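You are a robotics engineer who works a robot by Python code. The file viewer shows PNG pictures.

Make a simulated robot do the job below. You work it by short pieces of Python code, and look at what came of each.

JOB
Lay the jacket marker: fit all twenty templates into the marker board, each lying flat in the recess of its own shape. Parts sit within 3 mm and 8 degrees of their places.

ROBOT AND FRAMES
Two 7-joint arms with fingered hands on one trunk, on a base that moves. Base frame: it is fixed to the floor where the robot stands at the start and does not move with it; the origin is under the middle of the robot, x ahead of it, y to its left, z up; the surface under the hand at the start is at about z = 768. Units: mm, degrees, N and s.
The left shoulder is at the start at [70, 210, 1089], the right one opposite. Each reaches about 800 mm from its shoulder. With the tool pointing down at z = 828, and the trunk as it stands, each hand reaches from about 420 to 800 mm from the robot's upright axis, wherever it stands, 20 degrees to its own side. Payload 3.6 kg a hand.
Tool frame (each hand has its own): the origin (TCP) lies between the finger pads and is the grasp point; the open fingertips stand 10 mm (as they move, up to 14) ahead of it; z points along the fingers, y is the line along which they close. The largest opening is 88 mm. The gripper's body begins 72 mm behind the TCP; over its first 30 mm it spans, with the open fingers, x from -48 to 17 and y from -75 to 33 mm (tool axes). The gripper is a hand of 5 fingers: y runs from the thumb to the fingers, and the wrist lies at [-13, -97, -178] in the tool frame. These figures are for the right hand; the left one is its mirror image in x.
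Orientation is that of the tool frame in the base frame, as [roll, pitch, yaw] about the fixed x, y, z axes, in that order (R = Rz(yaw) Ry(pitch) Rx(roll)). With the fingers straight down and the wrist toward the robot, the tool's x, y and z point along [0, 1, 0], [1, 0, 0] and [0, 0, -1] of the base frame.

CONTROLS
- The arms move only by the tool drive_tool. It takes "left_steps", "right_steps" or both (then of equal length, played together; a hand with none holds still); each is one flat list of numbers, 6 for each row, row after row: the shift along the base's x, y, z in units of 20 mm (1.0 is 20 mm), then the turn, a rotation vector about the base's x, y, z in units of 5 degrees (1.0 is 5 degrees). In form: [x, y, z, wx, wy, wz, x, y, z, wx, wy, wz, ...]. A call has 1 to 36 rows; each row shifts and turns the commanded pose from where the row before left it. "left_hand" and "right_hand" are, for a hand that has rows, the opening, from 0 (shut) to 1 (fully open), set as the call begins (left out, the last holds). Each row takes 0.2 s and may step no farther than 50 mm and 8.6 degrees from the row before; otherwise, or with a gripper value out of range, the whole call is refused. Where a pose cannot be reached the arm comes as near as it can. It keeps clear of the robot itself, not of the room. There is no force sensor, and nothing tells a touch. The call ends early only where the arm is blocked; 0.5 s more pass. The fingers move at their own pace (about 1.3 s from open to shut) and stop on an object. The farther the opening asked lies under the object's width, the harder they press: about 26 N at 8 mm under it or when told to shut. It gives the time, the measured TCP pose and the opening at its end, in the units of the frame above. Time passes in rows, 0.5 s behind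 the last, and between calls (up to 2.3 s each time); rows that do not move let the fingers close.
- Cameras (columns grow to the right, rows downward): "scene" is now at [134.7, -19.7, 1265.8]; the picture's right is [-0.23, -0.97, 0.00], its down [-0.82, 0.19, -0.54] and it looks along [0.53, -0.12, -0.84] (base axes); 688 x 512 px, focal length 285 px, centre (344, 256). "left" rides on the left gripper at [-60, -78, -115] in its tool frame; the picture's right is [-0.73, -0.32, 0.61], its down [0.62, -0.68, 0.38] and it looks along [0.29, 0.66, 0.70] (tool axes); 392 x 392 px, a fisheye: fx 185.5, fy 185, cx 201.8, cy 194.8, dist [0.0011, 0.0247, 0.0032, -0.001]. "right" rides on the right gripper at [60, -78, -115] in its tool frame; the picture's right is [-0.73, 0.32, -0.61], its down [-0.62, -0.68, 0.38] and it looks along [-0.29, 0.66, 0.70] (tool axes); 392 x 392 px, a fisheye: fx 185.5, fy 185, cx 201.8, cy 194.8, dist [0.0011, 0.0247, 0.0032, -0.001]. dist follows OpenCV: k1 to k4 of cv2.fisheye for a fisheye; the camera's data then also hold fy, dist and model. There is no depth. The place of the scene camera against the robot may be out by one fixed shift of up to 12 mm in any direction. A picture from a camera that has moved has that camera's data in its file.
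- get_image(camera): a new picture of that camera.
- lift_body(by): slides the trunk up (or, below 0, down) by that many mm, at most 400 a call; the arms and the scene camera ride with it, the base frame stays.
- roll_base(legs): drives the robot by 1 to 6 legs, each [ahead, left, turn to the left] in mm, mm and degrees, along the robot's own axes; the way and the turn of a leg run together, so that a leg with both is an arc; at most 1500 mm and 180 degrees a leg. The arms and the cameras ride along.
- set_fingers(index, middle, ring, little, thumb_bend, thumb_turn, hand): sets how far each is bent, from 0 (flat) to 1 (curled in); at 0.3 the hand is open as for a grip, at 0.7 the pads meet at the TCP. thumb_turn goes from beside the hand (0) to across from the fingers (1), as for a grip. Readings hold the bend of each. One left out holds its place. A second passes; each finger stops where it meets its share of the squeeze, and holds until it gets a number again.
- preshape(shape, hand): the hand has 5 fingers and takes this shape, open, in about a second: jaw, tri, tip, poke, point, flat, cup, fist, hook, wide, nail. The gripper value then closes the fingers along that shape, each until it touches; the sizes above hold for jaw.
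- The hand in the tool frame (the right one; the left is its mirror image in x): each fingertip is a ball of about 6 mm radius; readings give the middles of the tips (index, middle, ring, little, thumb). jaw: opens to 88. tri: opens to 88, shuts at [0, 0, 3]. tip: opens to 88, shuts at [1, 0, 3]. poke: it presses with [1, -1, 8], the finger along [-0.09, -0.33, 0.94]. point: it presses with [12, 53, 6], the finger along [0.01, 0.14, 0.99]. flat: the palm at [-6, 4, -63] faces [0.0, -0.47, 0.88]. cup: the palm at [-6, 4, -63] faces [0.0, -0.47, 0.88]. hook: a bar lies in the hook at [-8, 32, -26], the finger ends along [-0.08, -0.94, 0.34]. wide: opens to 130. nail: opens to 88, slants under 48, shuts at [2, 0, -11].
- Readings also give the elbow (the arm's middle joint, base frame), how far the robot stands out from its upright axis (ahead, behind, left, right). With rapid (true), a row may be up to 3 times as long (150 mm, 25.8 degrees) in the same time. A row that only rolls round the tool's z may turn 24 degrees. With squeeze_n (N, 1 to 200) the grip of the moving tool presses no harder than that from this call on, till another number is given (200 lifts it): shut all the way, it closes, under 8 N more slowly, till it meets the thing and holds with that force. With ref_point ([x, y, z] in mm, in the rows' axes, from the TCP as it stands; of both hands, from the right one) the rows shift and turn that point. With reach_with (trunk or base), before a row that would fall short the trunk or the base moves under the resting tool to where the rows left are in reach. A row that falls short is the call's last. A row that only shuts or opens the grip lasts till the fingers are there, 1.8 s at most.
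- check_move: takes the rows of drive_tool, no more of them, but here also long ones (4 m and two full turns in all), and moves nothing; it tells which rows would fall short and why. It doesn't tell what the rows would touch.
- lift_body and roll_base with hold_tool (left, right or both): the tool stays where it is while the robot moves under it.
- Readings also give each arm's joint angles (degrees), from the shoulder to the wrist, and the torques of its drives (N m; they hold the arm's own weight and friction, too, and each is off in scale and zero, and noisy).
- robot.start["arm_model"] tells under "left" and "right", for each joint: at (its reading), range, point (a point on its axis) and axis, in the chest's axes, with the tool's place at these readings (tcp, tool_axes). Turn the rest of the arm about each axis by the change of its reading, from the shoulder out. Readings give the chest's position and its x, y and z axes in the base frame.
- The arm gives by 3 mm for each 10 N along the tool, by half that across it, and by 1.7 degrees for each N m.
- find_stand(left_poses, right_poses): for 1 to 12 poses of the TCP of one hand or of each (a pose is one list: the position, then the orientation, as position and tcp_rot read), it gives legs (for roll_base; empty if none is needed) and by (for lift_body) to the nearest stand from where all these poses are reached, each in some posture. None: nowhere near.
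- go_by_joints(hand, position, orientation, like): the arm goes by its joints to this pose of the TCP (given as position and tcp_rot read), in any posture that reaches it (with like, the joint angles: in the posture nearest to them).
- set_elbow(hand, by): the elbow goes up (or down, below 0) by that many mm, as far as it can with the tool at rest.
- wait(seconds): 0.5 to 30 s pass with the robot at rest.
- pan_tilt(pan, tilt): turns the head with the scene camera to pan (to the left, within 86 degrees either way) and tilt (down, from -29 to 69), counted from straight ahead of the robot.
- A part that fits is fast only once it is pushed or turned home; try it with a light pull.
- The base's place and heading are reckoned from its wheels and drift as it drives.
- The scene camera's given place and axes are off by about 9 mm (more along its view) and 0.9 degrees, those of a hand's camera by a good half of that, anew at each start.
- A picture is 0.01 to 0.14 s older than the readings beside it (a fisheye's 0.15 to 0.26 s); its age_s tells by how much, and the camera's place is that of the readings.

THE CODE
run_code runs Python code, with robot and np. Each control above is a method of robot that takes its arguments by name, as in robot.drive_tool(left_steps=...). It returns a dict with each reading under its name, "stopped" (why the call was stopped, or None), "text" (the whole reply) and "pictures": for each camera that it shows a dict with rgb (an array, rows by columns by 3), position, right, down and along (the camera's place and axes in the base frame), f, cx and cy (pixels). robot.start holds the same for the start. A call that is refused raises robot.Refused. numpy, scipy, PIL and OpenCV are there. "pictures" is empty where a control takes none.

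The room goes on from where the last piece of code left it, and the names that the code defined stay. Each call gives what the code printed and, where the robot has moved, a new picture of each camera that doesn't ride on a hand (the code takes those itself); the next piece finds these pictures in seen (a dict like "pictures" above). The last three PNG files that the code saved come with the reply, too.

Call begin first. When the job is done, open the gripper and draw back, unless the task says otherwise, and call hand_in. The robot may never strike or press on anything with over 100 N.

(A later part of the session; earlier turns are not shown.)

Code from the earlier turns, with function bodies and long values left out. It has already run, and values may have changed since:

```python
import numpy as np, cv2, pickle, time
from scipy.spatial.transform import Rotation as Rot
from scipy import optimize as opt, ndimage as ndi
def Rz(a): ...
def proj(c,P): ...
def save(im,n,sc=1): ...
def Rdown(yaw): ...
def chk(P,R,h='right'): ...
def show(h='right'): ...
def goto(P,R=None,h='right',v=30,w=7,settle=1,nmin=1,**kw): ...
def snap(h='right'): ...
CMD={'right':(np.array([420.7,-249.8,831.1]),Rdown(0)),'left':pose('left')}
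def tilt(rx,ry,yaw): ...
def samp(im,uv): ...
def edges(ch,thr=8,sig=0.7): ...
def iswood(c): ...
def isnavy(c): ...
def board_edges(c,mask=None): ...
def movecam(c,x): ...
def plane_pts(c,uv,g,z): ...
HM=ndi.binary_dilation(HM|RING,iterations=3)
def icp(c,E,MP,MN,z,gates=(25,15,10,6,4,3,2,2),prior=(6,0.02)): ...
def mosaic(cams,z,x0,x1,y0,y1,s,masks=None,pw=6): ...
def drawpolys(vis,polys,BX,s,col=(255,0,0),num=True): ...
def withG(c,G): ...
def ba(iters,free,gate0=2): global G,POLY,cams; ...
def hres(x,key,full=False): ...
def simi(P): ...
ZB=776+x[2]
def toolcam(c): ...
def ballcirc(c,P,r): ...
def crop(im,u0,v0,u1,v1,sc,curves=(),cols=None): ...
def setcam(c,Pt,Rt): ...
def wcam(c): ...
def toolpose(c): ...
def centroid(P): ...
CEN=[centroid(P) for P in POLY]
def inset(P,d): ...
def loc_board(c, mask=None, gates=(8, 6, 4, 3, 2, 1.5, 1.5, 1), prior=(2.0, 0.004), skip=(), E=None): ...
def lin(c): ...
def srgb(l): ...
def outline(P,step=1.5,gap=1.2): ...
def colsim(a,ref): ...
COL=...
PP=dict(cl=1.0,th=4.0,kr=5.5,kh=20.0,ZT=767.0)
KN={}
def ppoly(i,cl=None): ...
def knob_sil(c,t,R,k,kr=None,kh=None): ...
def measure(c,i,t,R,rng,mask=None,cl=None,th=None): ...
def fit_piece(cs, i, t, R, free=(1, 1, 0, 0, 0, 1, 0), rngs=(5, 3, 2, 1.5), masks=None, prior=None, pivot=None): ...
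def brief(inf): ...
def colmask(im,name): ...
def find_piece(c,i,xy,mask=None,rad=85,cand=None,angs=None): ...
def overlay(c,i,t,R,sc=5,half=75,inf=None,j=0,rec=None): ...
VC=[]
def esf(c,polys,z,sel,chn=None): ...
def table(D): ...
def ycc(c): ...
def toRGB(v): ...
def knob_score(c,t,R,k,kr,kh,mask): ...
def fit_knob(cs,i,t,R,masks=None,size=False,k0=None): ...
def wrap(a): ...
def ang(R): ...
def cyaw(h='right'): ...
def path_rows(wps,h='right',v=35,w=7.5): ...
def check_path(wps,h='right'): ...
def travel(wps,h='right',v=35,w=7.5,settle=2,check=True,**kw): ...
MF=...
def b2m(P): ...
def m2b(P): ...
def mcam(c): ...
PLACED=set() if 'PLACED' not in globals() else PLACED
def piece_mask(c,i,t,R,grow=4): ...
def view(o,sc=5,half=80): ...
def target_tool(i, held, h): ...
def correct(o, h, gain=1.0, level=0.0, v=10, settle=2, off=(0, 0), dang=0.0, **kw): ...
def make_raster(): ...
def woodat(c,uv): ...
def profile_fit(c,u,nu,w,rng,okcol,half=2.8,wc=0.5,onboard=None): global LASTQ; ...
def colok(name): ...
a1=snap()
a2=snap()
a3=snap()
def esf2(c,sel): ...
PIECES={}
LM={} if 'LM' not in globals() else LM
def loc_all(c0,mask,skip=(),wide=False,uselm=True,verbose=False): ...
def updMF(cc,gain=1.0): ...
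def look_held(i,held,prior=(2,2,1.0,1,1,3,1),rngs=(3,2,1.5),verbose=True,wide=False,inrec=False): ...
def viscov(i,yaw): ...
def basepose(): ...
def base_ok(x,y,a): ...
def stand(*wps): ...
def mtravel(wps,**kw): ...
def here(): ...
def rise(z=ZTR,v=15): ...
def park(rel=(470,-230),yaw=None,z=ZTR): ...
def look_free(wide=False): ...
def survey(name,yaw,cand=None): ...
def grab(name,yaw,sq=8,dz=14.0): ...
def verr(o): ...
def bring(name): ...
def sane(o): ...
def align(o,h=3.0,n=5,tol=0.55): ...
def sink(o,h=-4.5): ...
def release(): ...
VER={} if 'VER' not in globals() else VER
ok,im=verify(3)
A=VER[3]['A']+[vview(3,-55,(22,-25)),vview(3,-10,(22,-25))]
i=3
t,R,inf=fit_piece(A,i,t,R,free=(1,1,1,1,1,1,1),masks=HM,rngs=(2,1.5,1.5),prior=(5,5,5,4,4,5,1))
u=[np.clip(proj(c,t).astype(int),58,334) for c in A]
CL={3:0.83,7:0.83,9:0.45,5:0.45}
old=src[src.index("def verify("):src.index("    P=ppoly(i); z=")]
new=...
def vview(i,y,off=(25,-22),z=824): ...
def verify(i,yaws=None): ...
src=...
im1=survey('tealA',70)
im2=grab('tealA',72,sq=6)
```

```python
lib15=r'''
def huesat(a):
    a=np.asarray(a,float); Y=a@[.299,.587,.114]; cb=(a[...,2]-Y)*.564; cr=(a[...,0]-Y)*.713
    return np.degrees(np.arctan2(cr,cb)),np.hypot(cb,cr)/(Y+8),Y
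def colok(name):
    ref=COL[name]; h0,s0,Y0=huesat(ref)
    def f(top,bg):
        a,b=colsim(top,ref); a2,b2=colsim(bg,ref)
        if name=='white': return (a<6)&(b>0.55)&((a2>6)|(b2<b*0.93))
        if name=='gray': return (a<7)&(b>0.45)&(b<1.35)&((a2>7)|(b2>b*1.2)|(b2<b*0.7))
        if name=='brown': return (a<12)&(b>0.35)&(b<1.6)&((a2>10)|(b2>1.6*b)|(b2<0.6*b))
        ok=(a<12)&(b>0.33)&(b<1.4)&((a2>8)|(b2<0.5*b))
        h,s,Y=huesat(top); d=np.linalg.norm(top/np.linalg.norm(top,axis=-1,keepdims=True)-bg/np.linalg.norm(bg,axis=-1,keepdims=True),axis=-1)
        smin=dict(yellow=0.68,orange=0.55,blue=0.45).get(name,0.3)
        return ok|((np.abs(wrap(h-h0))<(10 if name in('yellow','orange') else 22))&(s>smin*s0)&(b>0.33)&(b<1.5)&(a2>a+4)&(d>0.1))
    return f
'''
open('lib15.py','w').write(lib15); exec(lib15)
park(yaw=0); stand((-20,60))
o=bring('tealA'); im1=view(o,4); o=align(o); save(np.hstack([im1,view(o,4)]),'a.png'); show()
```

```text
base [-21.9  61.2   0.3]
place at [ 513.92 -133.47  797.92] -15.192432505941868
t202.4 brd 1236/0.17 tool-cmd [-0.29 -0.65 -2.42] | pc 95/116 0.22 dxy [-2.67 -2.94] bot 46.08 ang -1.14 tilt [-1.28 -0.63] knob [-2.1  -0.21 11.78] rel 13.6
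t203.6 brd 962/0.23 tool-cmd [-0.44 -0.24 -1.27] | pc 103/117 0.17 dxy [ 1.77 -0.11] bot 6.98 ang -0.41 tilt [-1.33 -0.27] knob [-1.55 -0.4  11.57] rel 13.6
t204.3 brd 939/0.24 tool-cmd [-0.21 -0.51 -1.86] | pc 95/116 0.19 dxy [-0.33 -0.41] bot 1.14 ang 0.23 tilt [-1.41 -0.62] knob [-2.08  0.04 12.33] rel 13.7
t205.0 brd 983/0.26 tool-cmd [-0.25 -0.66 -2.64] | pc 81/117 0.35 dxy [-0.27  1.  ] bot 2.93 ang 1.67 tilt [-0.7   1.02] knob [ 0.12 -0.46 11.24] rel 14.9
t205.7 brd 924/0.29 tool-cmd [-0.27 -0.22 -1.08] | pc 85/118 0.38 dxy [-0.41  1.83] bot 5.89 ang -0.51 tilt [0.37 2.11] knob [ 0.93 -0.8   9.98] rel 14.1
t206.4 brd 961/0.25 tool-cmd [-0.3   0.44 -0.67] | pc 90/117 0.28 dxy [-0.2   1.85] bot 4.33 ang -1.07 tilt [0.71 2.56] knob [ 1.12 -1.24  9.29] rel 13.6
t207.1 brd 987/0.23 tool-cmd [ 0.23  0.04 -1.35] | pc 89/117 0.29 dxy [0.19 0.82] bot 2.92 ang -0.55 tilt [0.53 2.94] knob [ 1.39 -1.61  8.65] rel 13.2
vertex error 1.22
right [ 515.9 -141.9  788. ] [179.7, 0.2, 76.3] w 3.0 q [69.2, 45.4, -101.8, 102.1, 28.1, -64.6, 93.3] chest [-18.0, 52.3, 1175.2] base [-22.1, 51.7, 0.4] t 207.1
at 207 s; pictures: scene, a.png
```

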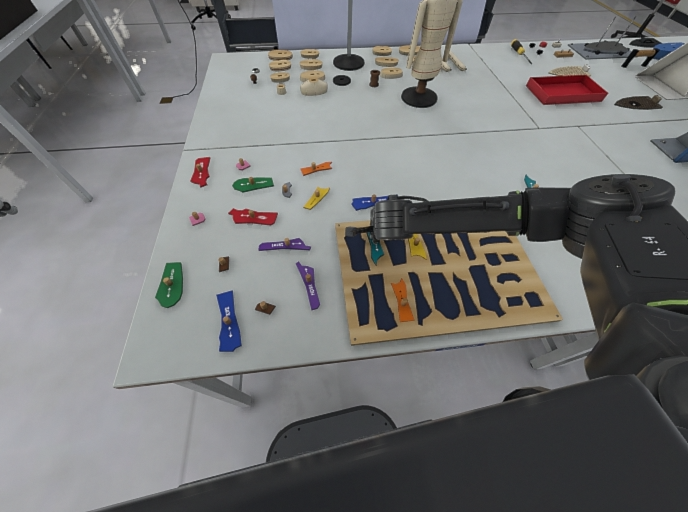

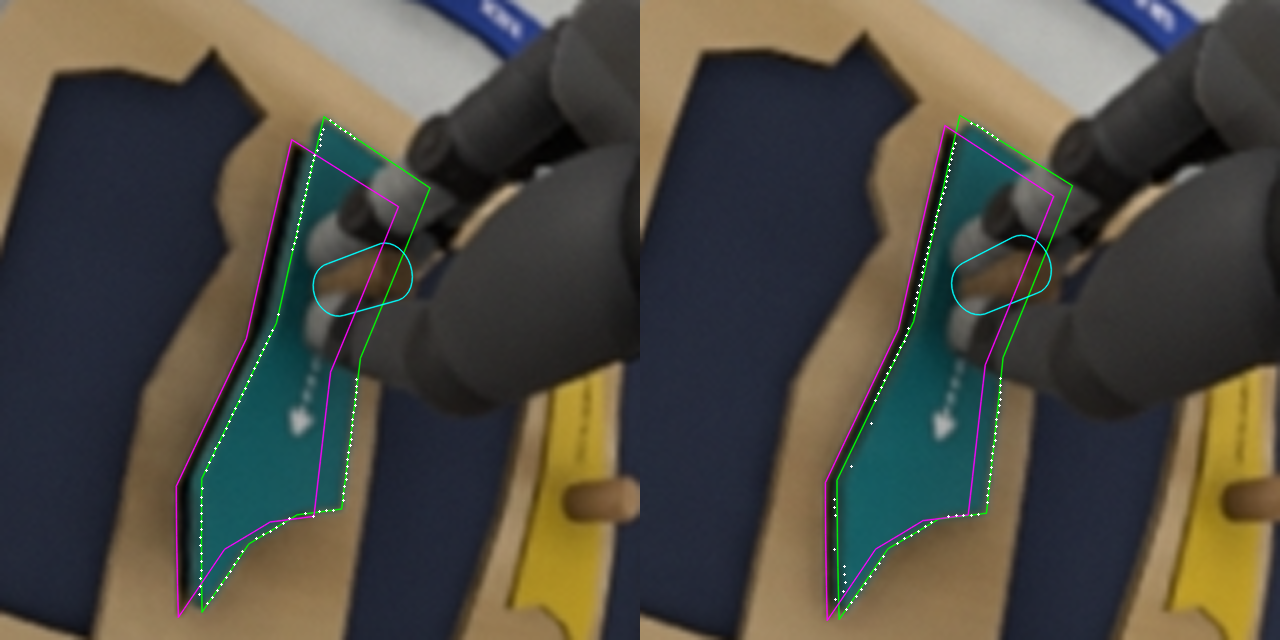

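```python
src=open('lib12.py').read()
src=src.replace("(3,0.017,0.012)","(3,0.013,0.015)").replace("(4*(co[...,3]-.017)/.012)**2","(4*(co[...,3]-.013)/.015)**2+(np.clip(0.16-co[...,1]/np.maximum(co[...,0],.004),0,1)*120)**2+(np.clip(-co[...,3],0,1)*2000)**2")
open('lib12.py','w').write(src); exec(src); exec(lib15)
for f_,fn,nx in(('lib8.py','def loc_board(','def lin('),('lib13.py','def loc_all(','def updMF(')):
    src=open(f_).read().replace("np.where(wall[k]>0.15,2,1)","np.where(wall[k]>0.1,3.5,1)"); open(f_,'w').write(src); exec(src[src.index(fn):src.index(nx)])
lib16=r'''
def look_fixed(o,tol=(0.25,0.25,0.08,0.1,0.1,0.3,1)):
    return look_held(o['i'],o['held'],prior=tol,rngs=(1.5,))
def meanheld(hs): return np.mean([h[0] for h in hs],0),Rot.from_matrix([h[1] for h in hs]).mean().as_matrix()
def withheld(o,held):
    o=dict(o); o['held']=held; o['t']=o['Pt']+o['Rt']@held[0]; o['R']=o['Rt']@held[1]; return o
def align(o,h=2.5,n=4,tol=0.5):
    sane(o); hs=[o['held']]
    correct(o,7.5,level=0.6 if np.hypot(*o['R'][:2,2])>0.035 else 0); o=look_held(o['i'],o['held']); sane(o); hs.append(o['held'])
    o=withheld(o,meanheld(hs+hs[-1:])); H=o['held']
    for k in range(n):
        correct(o,h,gain=0.9 if k<1 else 0.7); o=look_fixed(withheld(o,H)); sane(o)
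        if verr(o)<tol: break
    print('vertex error',round(verr(o),2)); return o
'''
open('lib16.py','w').write(lib16); exec(lib16)
goto(CMD['right'][0]+[0,0,8],settle=2)
o=look_held(1,PIECES['tealA']['held']); im1=view(o,4); o=align(o); save(np.hstack([im1,view(o,4)]),'a.png')
```

```text
t207.8 brd 1005/0.26 tool-cmd [-0.25 -0.26 -1.85] | pc 104/117 0.16 dxy [ 0.46 -2.82] bot 7.02 ang -0.55 tilt [-1.67  0.42] knob [-1.48 -0.38 11.34] rel 13.1
t208.5 brd 927/0.29 tool-cmd [ 0.17 -0.29 -0.7 ] | pc 107/117 0.18 dxy [-0.03 -0.24] bot 8.47 ang 0.03 tilt [-1.88  0.86] knob [-1.51 -0.36 11.36] rel 13.3
t209.2 brd 939/0.25 tool-cmd [-0.55  0.16 -0.36] | pc 91/117 0.25 dxy [-0.26  0.47] bot 3.20 ang 0.07 tilt [-1.73  0.71] knob [-1.58 -0.27 11.37] rel 13.3
vertex error 0.5
at 209 s; pictures: scene, a.png
```

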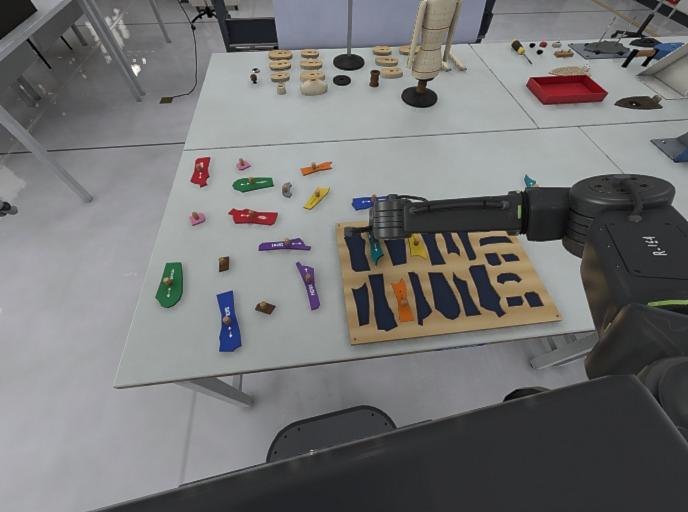

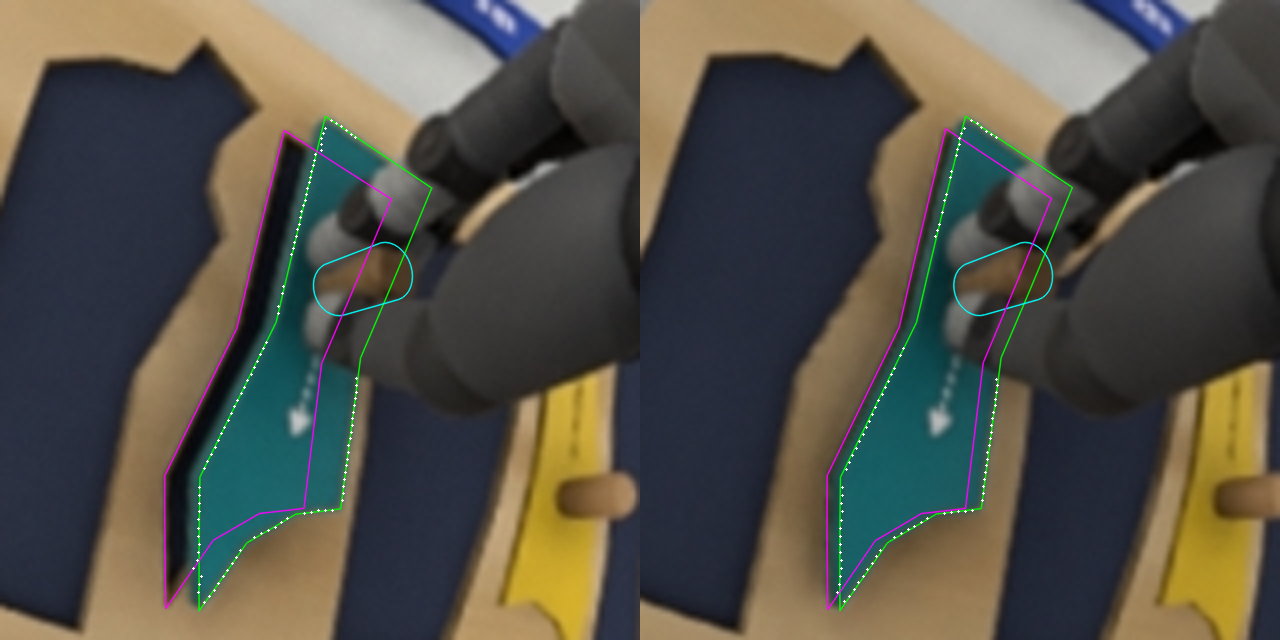

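```python
o=sink(o); save(view(o,6,70),'a.png')
```

```text
t210.5 brd 913/0.26 tool-cmd [-0.34 -0.07  1.1 ] | pc 104/115 0.28 dxy [ 0.03 -0.57] bot -3.25 ang -0.24 tilt [1.86 1.42] knob [-1.88 -0.02 12.01] rel 13.0
at 211 s; pictures: scene, a.png
```

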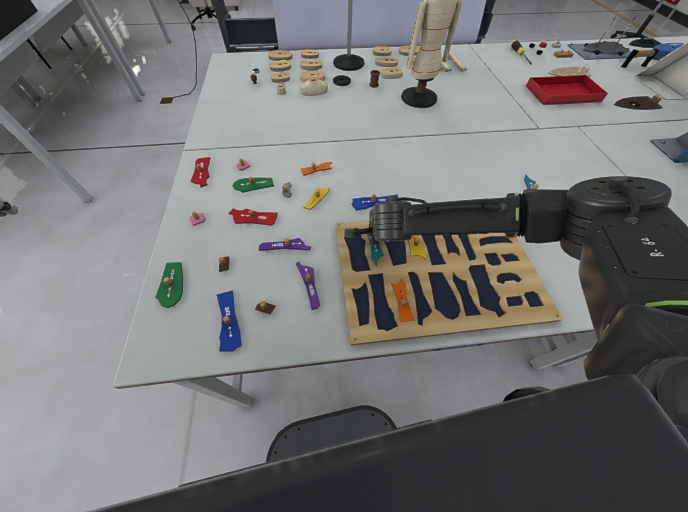

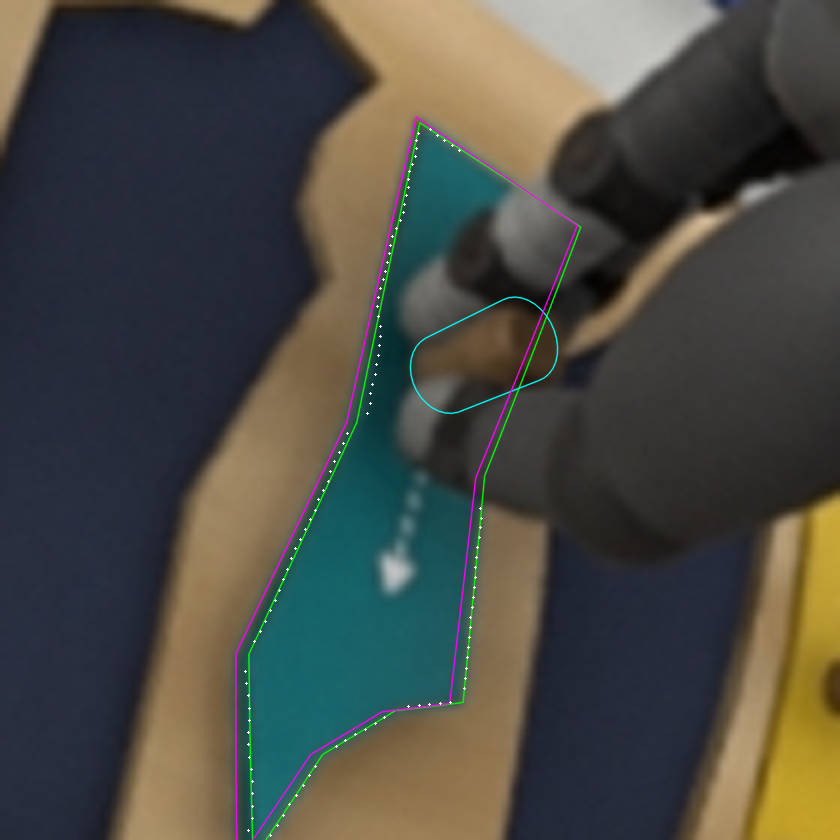

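```python
release(); ok,im=verify(1); save(im,'a.png')
```

```text
VERIFY 1: brd 955/0.17 fit 425/444 0.23 dxy [-0.44  0.4 ] top 3.31 (2.9..3.7) ang 0.15 tilt [-0.29 -0.89] cl 1.18 NOT SEATED
at 223 s; pictures: scene, a.png
```

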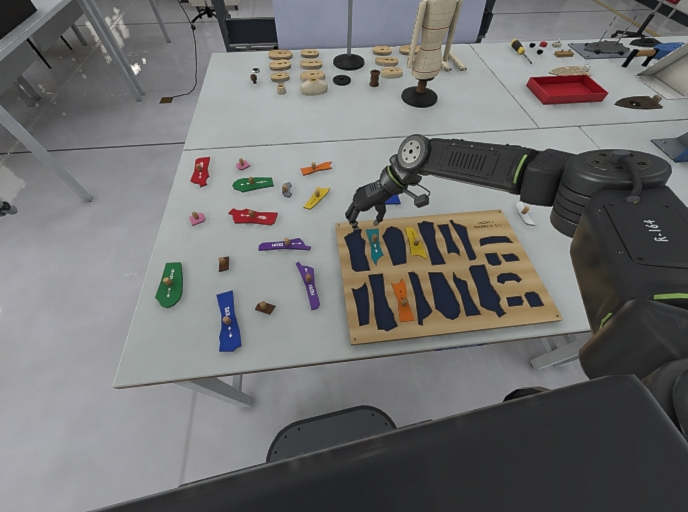

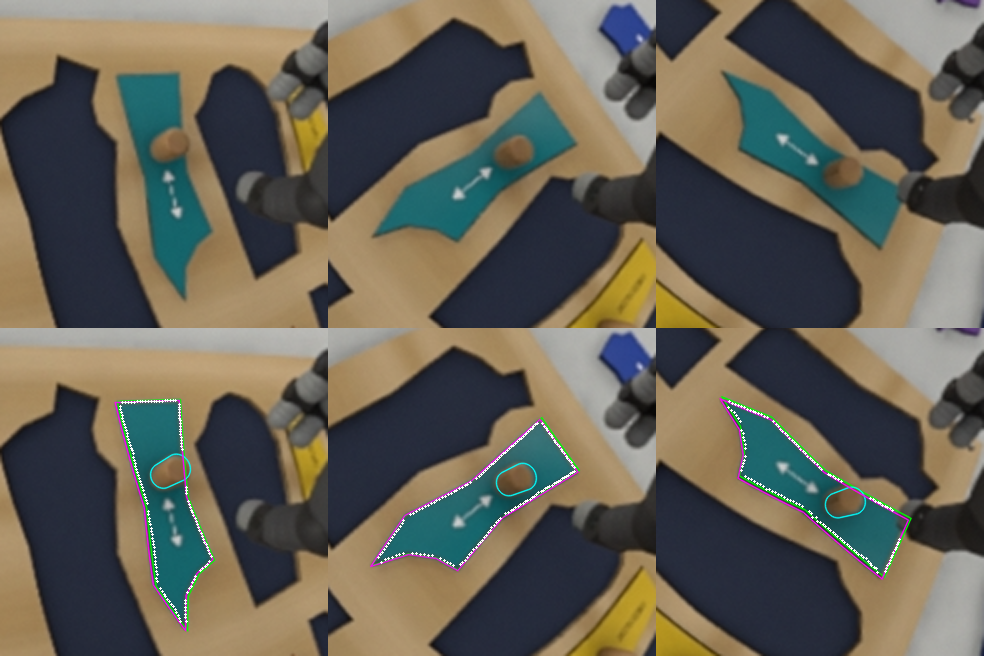

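```python
lib17=r'''
def mark_z(A,i,t,R):
    P=inset(ppoly(i),3.0).astype(np.float32); lo,hi=P.min(0),P.max(0)
    gx,gy=np.meshgrid(np.arange(lo[0],hi[0],.6),np.arange(lo[1],hi[1],.6),indexing='ij'); X=np.stack([gx,gy,gx*0],-1)
    full=ppoly(i).astype(np.float32)
    ins=np.array([cv2.pointPolygonTest(full,(float(a),float(b)),True)>3.5 for a,b in zip(gx.ravel(),gy.ravel())]).reshape(gx.shape)
    Ys=[];ms=[]
    for c in A:
        Y=c['rgb'].astype(np.float32).mean(-1); Ys.append(ndi.gaussian_filter(Y,0.5)-ndi.gaussian_filter(Y,1.6))
        m=np.zeros((392,392),np.uint8); cv2.fillConvexPoly(m,knob_sil(c,t,R,KN[i]).round().astype(np.int32),1)
        m=ndi.binary_dilation(m,iterations=4)|HM; ms.append(ins&(samp(m.astype(np.float32),proj(c,t+X@R.T))<.01))
    zs=np.arange(-3,3.01,.2); sc=[]
    for dz in zs:
        W=[samp(Y,proj(c,t+[0,0,dz]+X@R.T)) for Y,c in zip(Ys,A)]; s=[]
        for a in range(len(A)):
            for b in range(a):
                m=ms[a]&ms[b]
                if m.sum()>200: s.append(np.corrcoef(W[a][m],W[b][m])[0,1])
        sc.append(np.mean(s) if s else 0)
    sc=np.array(sc); j=int(np.clip(sc.argmax(),2,len(zs)-3)); pf=np.polyfit(zs[j-2:j+3],sc[j-2:j+3],2)
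    return t[2]+float(np.clip(-pf[1]/2/(pf[0]-1e-9),-3,3)),sc.max()
def knob_z(A,i,t,R,kr=6.2,kh=19.0):
    f=lambda x:-sum(knob_score(c,t+[0,0,x[2]],R,x[:2],kr,kh,HM) for c in A)
    best=None
    for dz in(-1.5,0,1.5):
        x0=np.r_[KN[i],dz]; s=opt.minimize(f,x0,method='Nelder-Mead',options=dict(initial_simplex=np.vstack([x0,x0+np.eye(3)*.7]),xatol=.02,fatol=.02))
        if best is None or s.fun<best.fun: best=s
    return t[2]+best.x[2],best.x[:2]
'''
open('lib17.py','w').write(lib17); exec(lib17)
tt=np.array([313.97,-556.73,765.43]); print('table orange',mark_z(VC,9,tt,Rz(-169.6)),knob_z(VC,9,tt,Rz(-169.6)))
A9=[]
for c in(a1,a2,a3):
    cc,bi=loc_board(wcam(c),HM,skip=[9]); A9.append(cc)
for i,AA,(t_,R_) in((9,A9,LM[9]),(3,A,LM[3]),(1,VER[1]['A'],(VER[1]['t'],np.eye(3)))):
    z,q=mark_z(AA,i,t_,R_); zk,k=knob_z(AA,i,t_,R_); print(i,round(z-ZB,2),round(q,2),'knob',round(zk-ZB,2),k)
```

```text
table orange (np.float64(765.8098420214184), np.float64(0.8594957171036374)) (np.float64(765.8828523631421), array([-8.31,  1.3 ]))
9 1.87 0.56 knob 2.63 [-8.4   1.07]
3 2.63 0.86 knob 2.91 [-4.41 -0.52]
1 2.47 0.94 knob 2.67 [ 7.8  -0.98]
at 223 s; pictures: none, as the robot has not moved
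```

```python
lib18=r'''
def judge(i,A):
    t,R,inf=fit_piece(A,i,np.r_[CEN[i],ZB+2.3],np.eye(3),free=(1,1,1,1,1,1,1),masks=HM,rngs=(4,2,1.5,1.5),prior=(5,5,0.15,3,3,5,0.3))
    zk,k=knob_z(A,i,t,R); zm,q=mark_z(A,i,t,R) if i<14 else (0,0)
    P=ppoly(i); z=(np.c_[P,P[:,0]*0]@R.T)[:,2]
    ok=zk-ZB<3.45 and (q<0.6 or zm-ZB<3.2) and z.max()<1.2 and np.abs(t[:2]-CEN[i]).max()<1.3 and inf['n']>0.6*inf['of']
    bi=min((c['bi'] for c in A),key=lambda b:b['n'])
    print(f"VERIFY {i}: brd {bi['n']}/{bi['sd']} fit {inf['n']}/{inf['of']} {inf['sd']} dxy {t[:2]-CEN[i]} ang {ang(R):.2f} top by knob {zk-ZB:.2f} by marks {zm-ZB if q else 0:.2f} ({q:.2f}) ends {z.min():.1f}..{z.max():.1f} tilt {R[:2,2]*57.3} cl {inf['cl']} dknob {k-KN[i]}",'SEATED' if ok else 'NOT SEATED')
    VER[i]=dict(t=t,R=R,A=A,zk=zk,k=k)
    if ok: PLACED.add(i); LM[i]=(t,Rz(ang(R))); CL[i]=inf['cl']; KN[i]=k
    hf=int(np.abs(P).max()*0.95+14); sc=max(1,int(round(480/hf/2))); ims=[]
    for j,c in enumerate(A):
        u=np.clip(proj(c,t).astype(int),hf,392-hf); ims+=[crop(c['rgb'],u[0]-hf,u[1]-hf,u[0]+hf,u[1]+hf,sc),overlay(c,i,t,R,sc,hf,inf,j,i)]
    return ok,np.vstack([np.hstack(ims[0::2]),np.hstack(ims[1::2])])
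def verify(i,yaws=None):
    rise(822); y0=here()[1]
    if yaws is None: yaws=(85,15,-50) if y0>20 else (-50,15,85)
    return judge(i,[vview(i,y) for y in yaws])
def put(name):
    o=bring(name); im1=view(o,4); o=align(o); im2=view(o,4); o=sink(o); im3=view(o,4); save(np.hstack([im1,im2,im3]),'b.png',0.8)
    globals()['o']=o
    if o['t'][2]-PP['th']-ZB>-1.7: print('NOT DOWN, still holding'); return False
    release(); ok,im=verify(o['i']); save(im,'c.png'); return ok
def get(name,yaw,sq=6):
    im1=survey(name,yaw)
    if PIECES[name]['q']<0.7: save(im1,'a.png'); raise RuntimeError('unsure match')
    im2=grab(name,yaw,sq=sq); save(np.hstack([im1,im2]),'a.png',0.8)
'''
open('lib18.py','w').write(lib18); exec(lib18)
ok,im=judge(1,VER[1]['A'])
park(yaw=0); stand((60,-380))
get('tealB',-15)
```

```text
VERIFY 1: brd 955/0.17 fit 430/448 0.23 dxy [-0.27  0.38] ang 0.12 top by knob 2.62 by marks 2.47 (0.94) ends -0.2..0.2 tilt [ 0.01 -0.52] cl 1.09 dknob [-1.12  0.39] SEATED
base [  60.7 -383.     0.4]
board 0 9 False [0. 0. 0. 0. 0. 0.]
tealB [(12, 0.95, 164, 0.15, array([ 610.4 , -658.55,  765.42]), -17.7)]
cl 0.4
knob [-6.99  0.42]
pre 116 119 0.15 [ 612.58 -658.71  765.42] -17.4 knob [-7.38  0.51] cl 0.47
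held 74 76 0.21 tilt [-0.56 -1.67] knob [-1.23 -0.95 12.69] rel -5.4 w 6.2
at 238 s; pictures: scene, a.png
```

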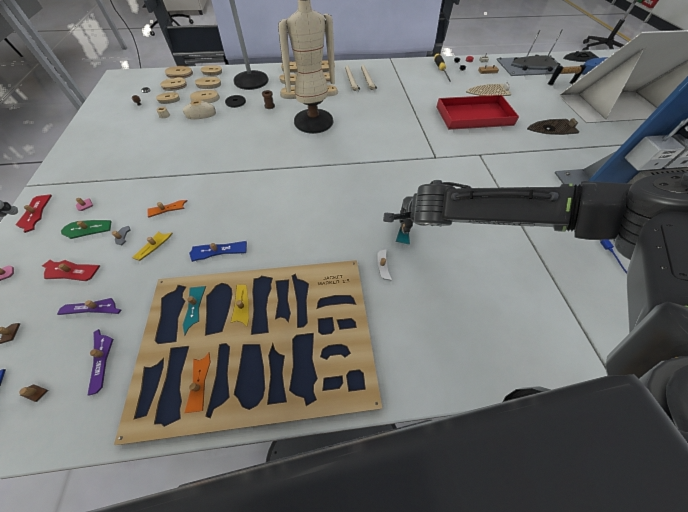

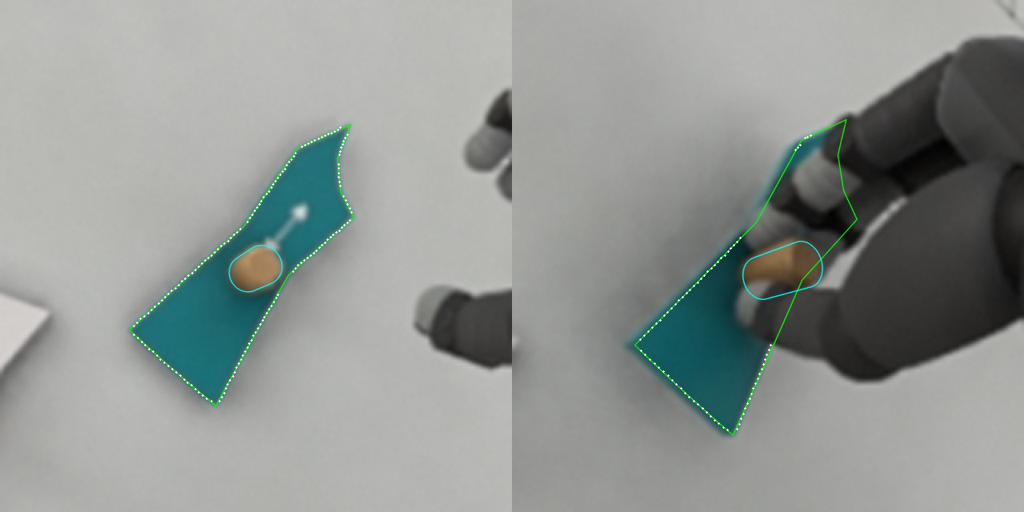

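```python
park(yaw=0); stand((-150,-70)); put('tealB')
```

```text
base [-146.8  -65.5    0.4]
place at [ 315.58 -296.48  798.76] 5.363398644200403
t244.8 brd 1267/0.16 tool-cmd [-1.54 -0.95 -0.38] | pc 65/83 0.23 dxy [-2.94  1.97] bot 49.27 ang -1.07 tilt [3.62 1.35] knob [ 2.18 -2.8  11.  ] rel -6.0
t246.1 brd 1266/0.18 tool-cmd [-0.07 -0.36  0.21] | pc 79/86 0.22 dxy [-0.03 -1.49] bot 7.72 ang 0.24 tilt [3.92 1.34] knob [ 1.86 -2.41 11.69] rel -5.8
t246.9 brd 1247/0.17 tool-cmd [-1.01 -0.64  0.35] | pc 76/85 0.25 dxy [-0.45 -0.22] bot 7.20 ang 0.22 tilt [ 2.33 -0.09] knob [ 1.71 -2.31 11.9 ] rel -5.8
t247.7 brd 1261/0.18 tool-cmd [-0.77  0.33  0.15] | pc 64/85 0.29 dxy [0.84 0.21] bot 2.30 ang -0.28 tilt [ 1.65 -0.04] knob [ 1.6  -2.15 11.84] rel -5.9
t248.3 brd 1256/0.19 tool-cmd [-0.65  0.19 -0.03] | pc 73/85 0.34 dxy [0.14 0.08] bot 2.16 ang -0.20 tilt [ 1.83 -0.05] knob [ 1.52 -2.07 11.84] rel -5.9
vertex error 0.26
t249.6 brd 1269/0.18 tool-cmd [-0.84 -1.28  0.66] | pc 76/80 0.17 dxy [ 0.91 -0.95] bot -4.54 ang 0.09 tilt [ 1.91 -1.01] knob [ 0.63 -1.51 12.54] rel -5.6
VERIFY 12: brd 1305/0.15 fit 429/447 0.24 dxy [-0.15 -0.51] ang 0.09 top by knob 3.69 by marks 2.51 (0.93) ends -0.4..0.3 tilt [0.36 0.11] cl 1.01 dknob [-0.92 -0.14] NOT SEATED
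at 262 s; pictures: scene, b.png, c.png
```

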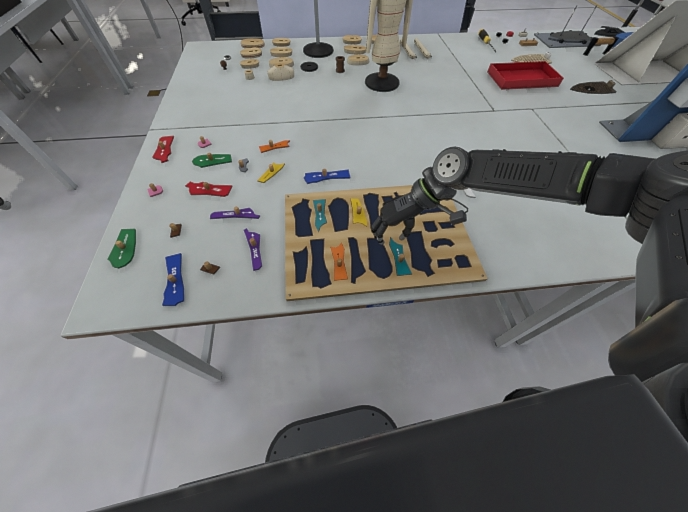

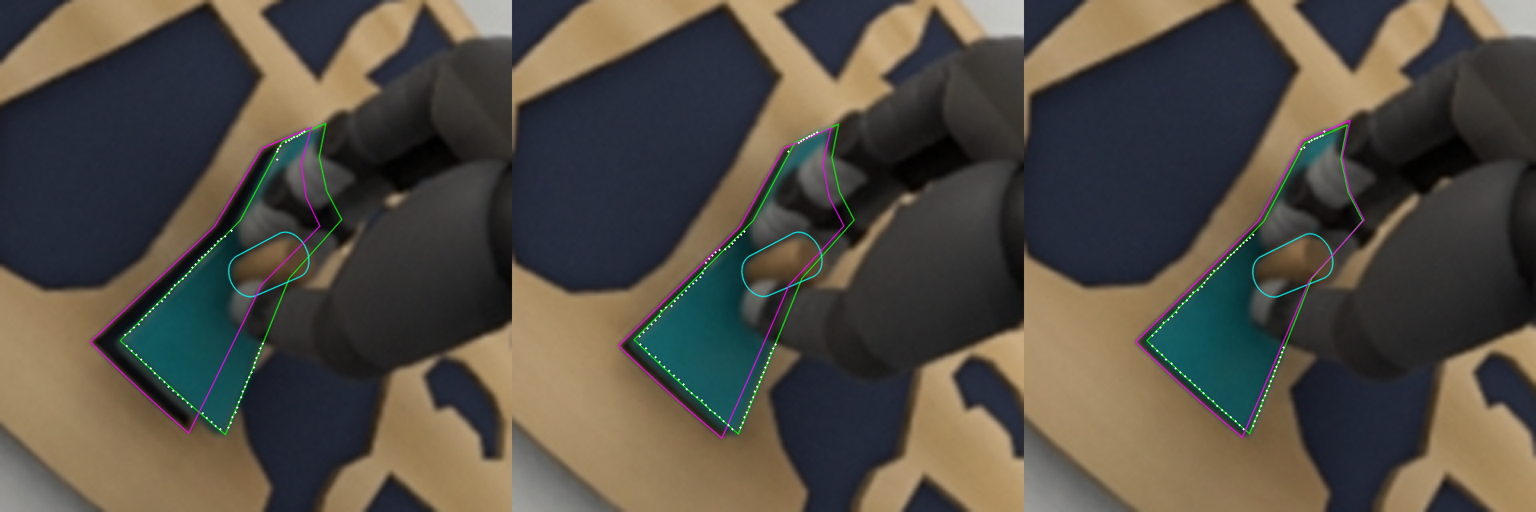

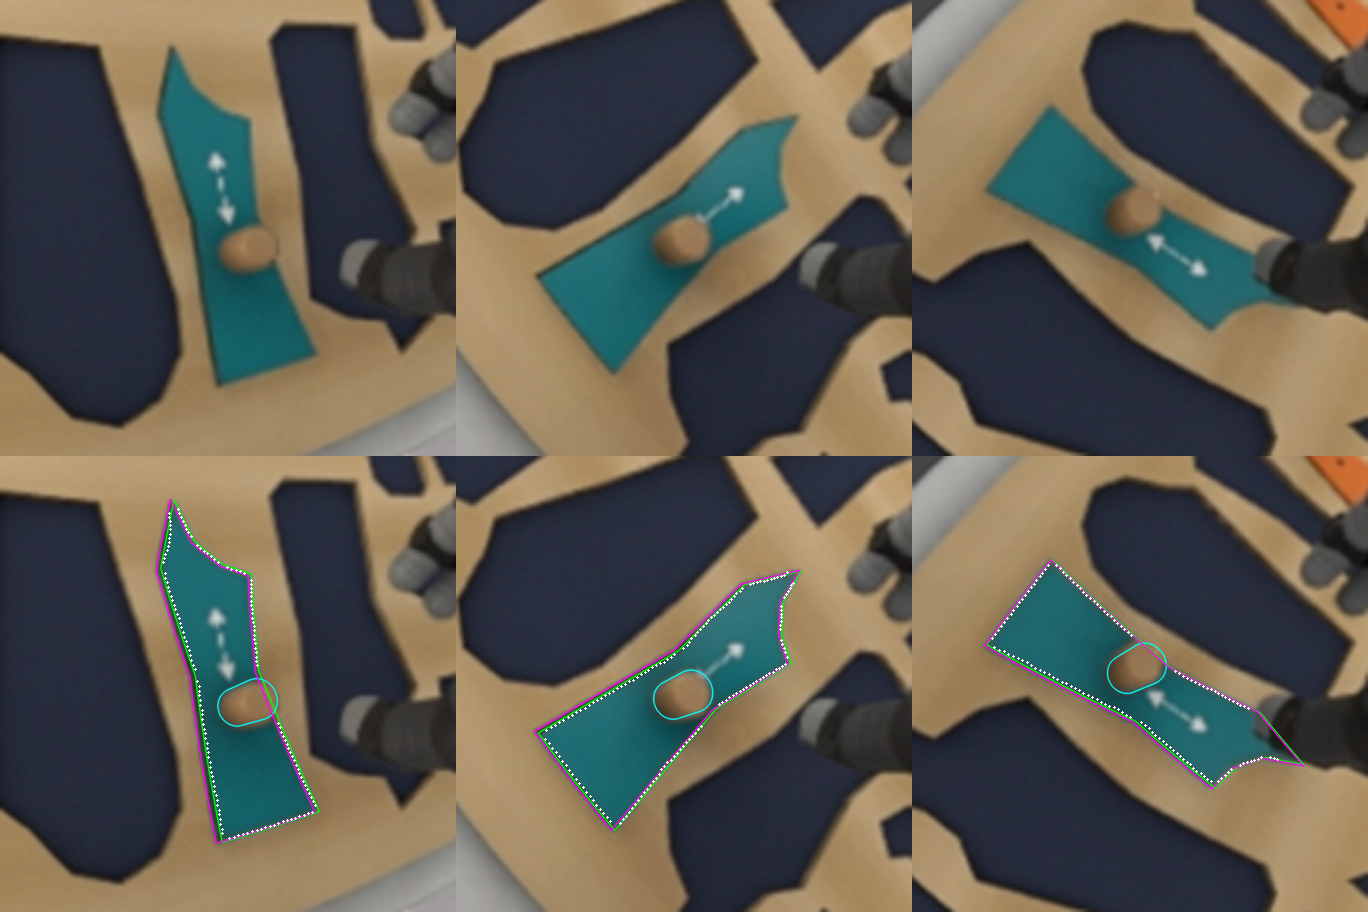

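```python
src=open('lib18.py').read().replace("ok=zk-ZB<3.45 and (q<0.6 or zm-ZB<3.2) and","ok=(zm-ZB<3.1 if q>0.6 else zk-ZB<3.45) and")
open('lib18.py','w').write(src); exec(src)
ok,im=judge(12,VER[12]['A'])
park(yaw=0); stand((100,10))
get('blueA',-5)
park(yaw=40); stand((-130,90)); put('blueA')
```

```text
VERIFY 12: brd 1305/0.15 fit 429/447 0.24 dxy [-0.15 -0.51] ang 0.09 top by knob 3.69 by marks 2.51 (0.93) ends -0.4..0.3 tilt [0.36 0.11] cl 1.01 dknob [-0.92 -0.14] SEATED
base [99.6 14.7  0.2]
board 341 0.18 True [-4.1   1.38 -0.01  0.1   0.14  0.45]
blueA [(8, 0.95, 194, 0.11, array([ 653.83, -176.97,  765.5 ]), -88.1), (4, 0.42, 193, 0.37, array([ 653.24, -176.75,  765.29]), 93.8)]
cl 0.28
knob [-4.04  1.95]
pre 130 135 0.11 [ 653.75 -176.84  765.54] -88.0 knob [-3.65  1.84] cl 0.34
held 113 127 0.12 tilt [1.86 1.28] knob [-0.75  0.26 11.62] rel -75.1 w 2.9
base [-129.    89.9    0.5]
place at [ 342.28 -104.53  797.57] 75.08734887647965
t283.9 brd 865/0.21 tool-cmd [-0.29  0.67 -0.83] | pc 80/139 0.27 dxy [2.23 0.51] bot 46.94 ang -4.74 tilt [-1.56  2.78] knob [-0.51  1.11 13.21] rel -79.5
t285.2 brd 1013/0.24 tool-cmd [ 0.03  0.9  -0.05] | pc 104/145 0.24 dxy [ 0.01 -0.15] bot 8.94 ang 0.36 tilt [-1.06  1.64] knob [-0.6   0.19 12.28] rel -79.0
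t285.9 brd 976/0.23 tool-cmd [ 0.2   0.53 -1.27] | pc 102/141 0.27 dxy [0.39 0.05] bot 5.95 ang 2.46 tilt [-0.9   1.37] knob [-0.94  0.41 12.5 ] rel -77.1
t286.6 brd 998/0.23 tool-cmd [ 0.7   0.55 -0.52] | pc 102/141 0.32 dxy [ 0.22 -0.06] bot 3.13 ang 0.96 tilt [-0.82  1.57] knob [-1.03  0.49 12.45] rel -77.2
t287.3 brd 997/0.23 tool-cmd [-0.08  0.62 -1.23] | pc 98/141 0.3 dxy [-0.08  0.71] bot 1.74 ang 0.12 tilt [-0.67  1.6 ] knob [-1.01  0.48 12.46] rel -77.2
t288.0 brd 1013/0.23 tool-cmd [-0.15  0.32 -0.76] | pc 97/141 0.29 dxy [-0.23  0.36] bot 2.88 ang 0.09 tilt [-0.7   1.61] knob [-1.03  0.47 12.46] rel -77.2
vertex error 0.39
t289.7 brd 965/0.23 tool-cmd [-0.03  1.35 -0.77] | pc 111/132 0.18 dxy [0.77 1.15] bot -5.17 ang -0.16 tilt [-0.82  2.2 ] knob [-1.38  1.25 12.93] rel -77.0
VERIFY 8: brd 934/0.12 fit 565/575 0.22 dxy [-0.44 -0.6 ] ang -0.10 top by knob 2.25 by marks 2.48 (0.94) ends -1.0..1.2 tilt [0.57 1.57] cl 1.11 dknob [-0.35 -0.67] SEATED
at 300 s; pictures: scene, a.png, b.png, c.png
```

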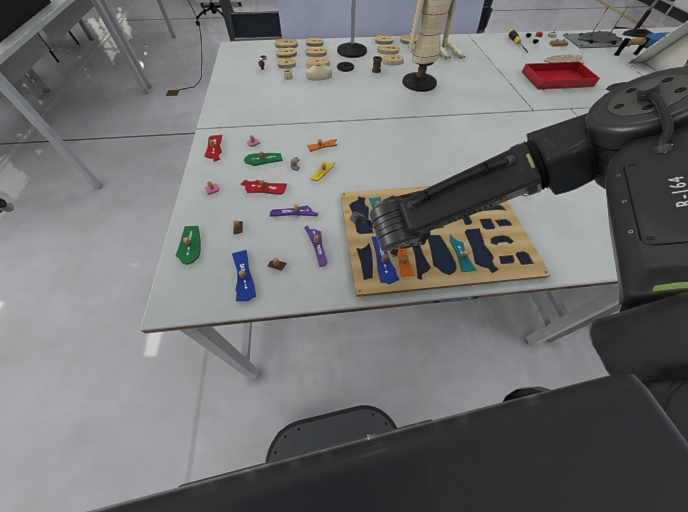

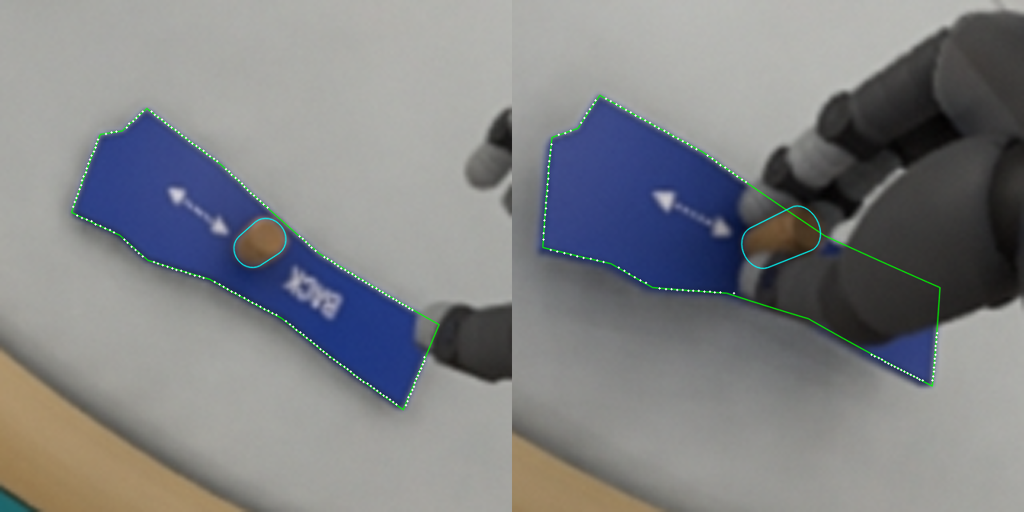

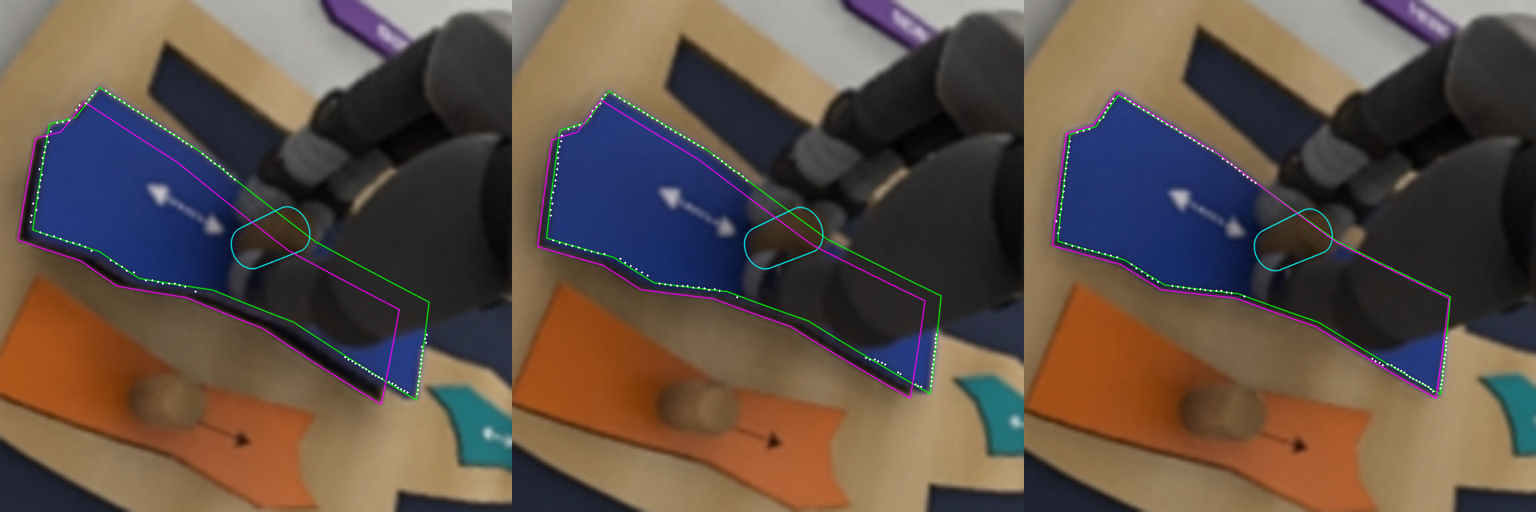

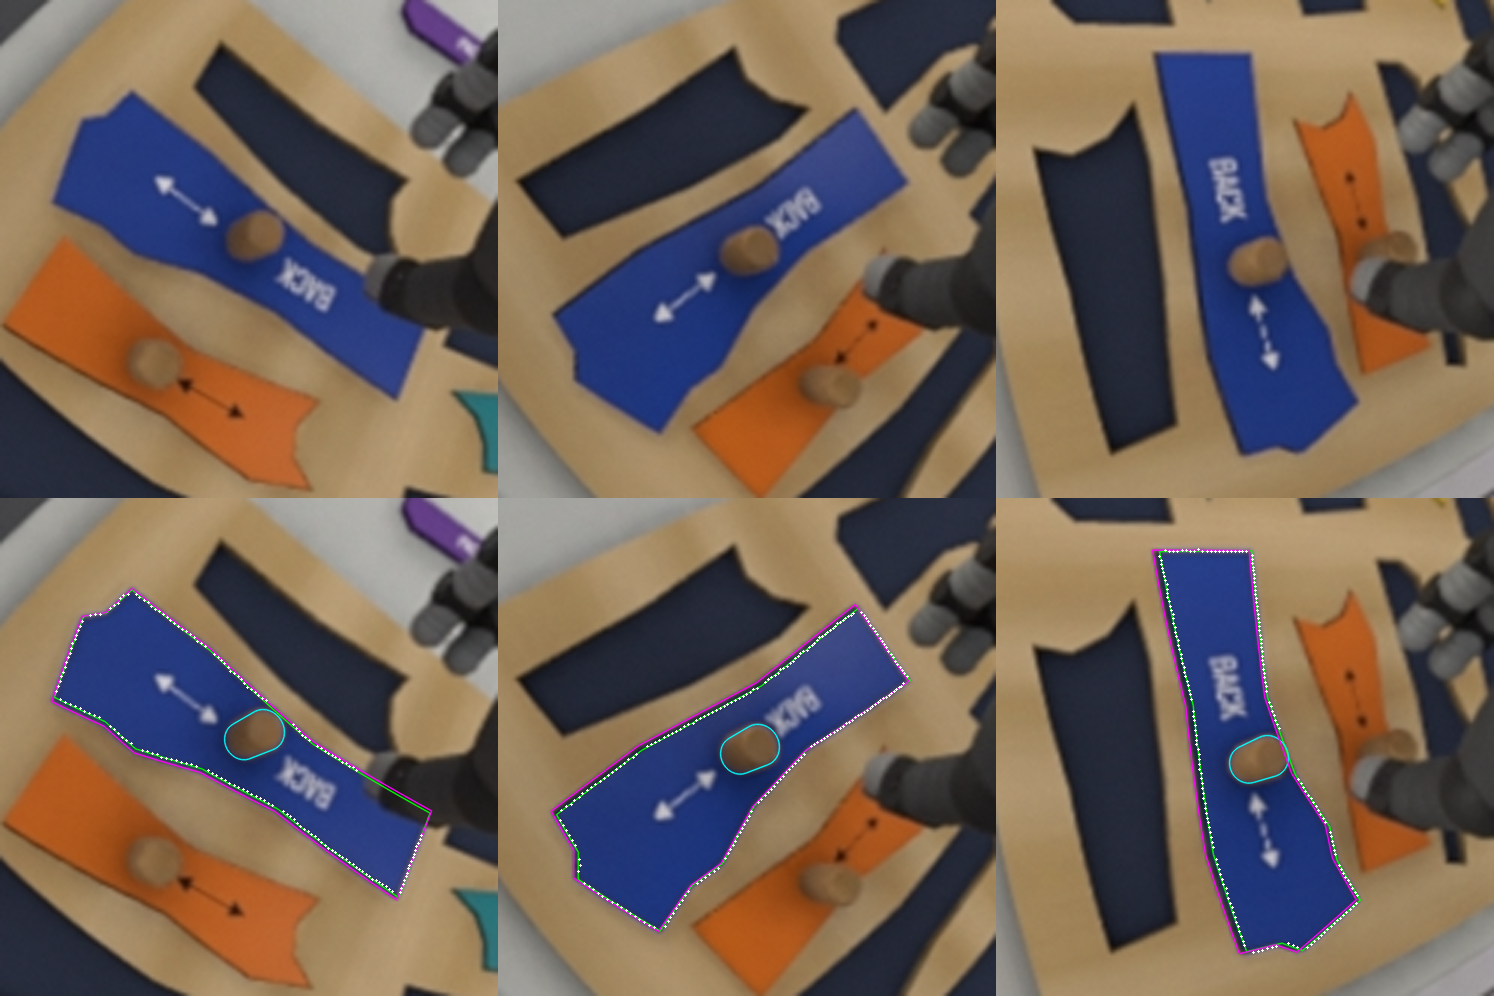

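```python
src=open('lib14.py').read()
src=src.replace("drive([[0]*6],right_hand=0.4); drive([[0]*6]); goto(P+[0,0,32],v=10,settle=1)","drive([[0]*6],right_hand=0.27); drive([[0]*6]); goto(P+[0,0,32],v=8,settle=0); drive([[0]*6],right_hand=0.4)")
src=src.replace("    c=snap(); c0=mcam(c); c0['layers']=False;","    CL[i]=0.75; c=snap(); c0=mcam(c); c0['layers']=False;")
open('lib14.py','w').write(src); exec(src); exec(lib16); exec(open('lib18.py').read())
park(yaw=0); stand((-60,30),(140,30))
get('yellowA',-45)
park(yaw=0); stand((-20,30),(-130,130)); put('yellowA')
```

```text
base [141.6  35.    0.8]
board 225 0.26 False [-2.76 -1.21 -0.63 -0.06 -0.09 -0.21]
yellowA [(7, 0.99, 149, 0.1, array([705.05, -15.91, 765.35]), -33.3)]
cl 0.73
knob [ 4.42 -1.39]
pre 114 115 0.11 [704.98 -16.34 765.26] -33.4 knob [ 4.13 -1.37] cl 0.8
held 97 98 0.15 tilt [3.33 0.24] knob [ 2.07  0.82 11.75] rel 7.4 w 6.4
base [-132.1  131.6    0.8]
place at [355.28 -67.62 797.7 ] -7.423444423255626
t325.0 brd 594/0.25 tool-cmd [-0.16 -0.21 -0.05] | pc 92/97 0.15 dxy [ 0.77 -2.23] bot 50.02 ang 1.75 tilt [2.26 2.13] knob [ 3.09  0.85 11.07] rel 9.1
t326.4 brd 440/0.29 tool-cmd [-0.56 -0.51 -0.63] | pc 96/97 0.09 dxy [-1.11 -0.44] bot 6.89 ang 0.03 tilt [1.74 1.1 ] knob [ 2.97  1.17 11.62] rel 9.3
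t327.1 brd 462/0.28 tool-cmd [-1.19  0.12 -0.83] | pc 98/99 0.15 dxy [0.2  0.26] bot 7.18 ang 2.41 tilt [2.22 0.91] knob [ 3.06  0.67 11.97] rel 11.7
t327.9 brd 431/0.29 tool-cmd [ 0.02 -0.63 -0.14] | pc 97/98 0.21 dxy [0.18 0.02] bot 3.27 ang 0.58 tilt [1.77 0.62] knob [ 3.09  0.73 11.85] rel 11.4
t328.6 brd 425/0.3 tool-cmd [-0.02  0.03 -0.01] | pc 93/98 0.21 dxy [0.22 0.44] bot 2.68 ang 0.08 tilt [1.82 0.63] knob [ 3.14  0.89 11.85] rel 11.4
vertex error 0.47
t329.9 brd 406/0.31 tool-cmd [-0.11  0.02  1.12] | pc 97/99 0.15 dxy [1.12 0.03] bot -3.41 ang 0.48 tilt [0.7  0.61] knob [ 2.63  1.98 12.01] rel 11.9
VERIFY 7: brd 692/0.29 fit 422/434 0.22 dxy [0.54 0.51] ang -0.02 top by knob 1.65 by marks 2.34 (0.89) ends -0.6..0.6 tilt [ 0.14 -1.47] cl 0.92 dknob [0.09 0.86] SEATED
at 342 s; pictures: scene, a.png, b.png, c.png
```

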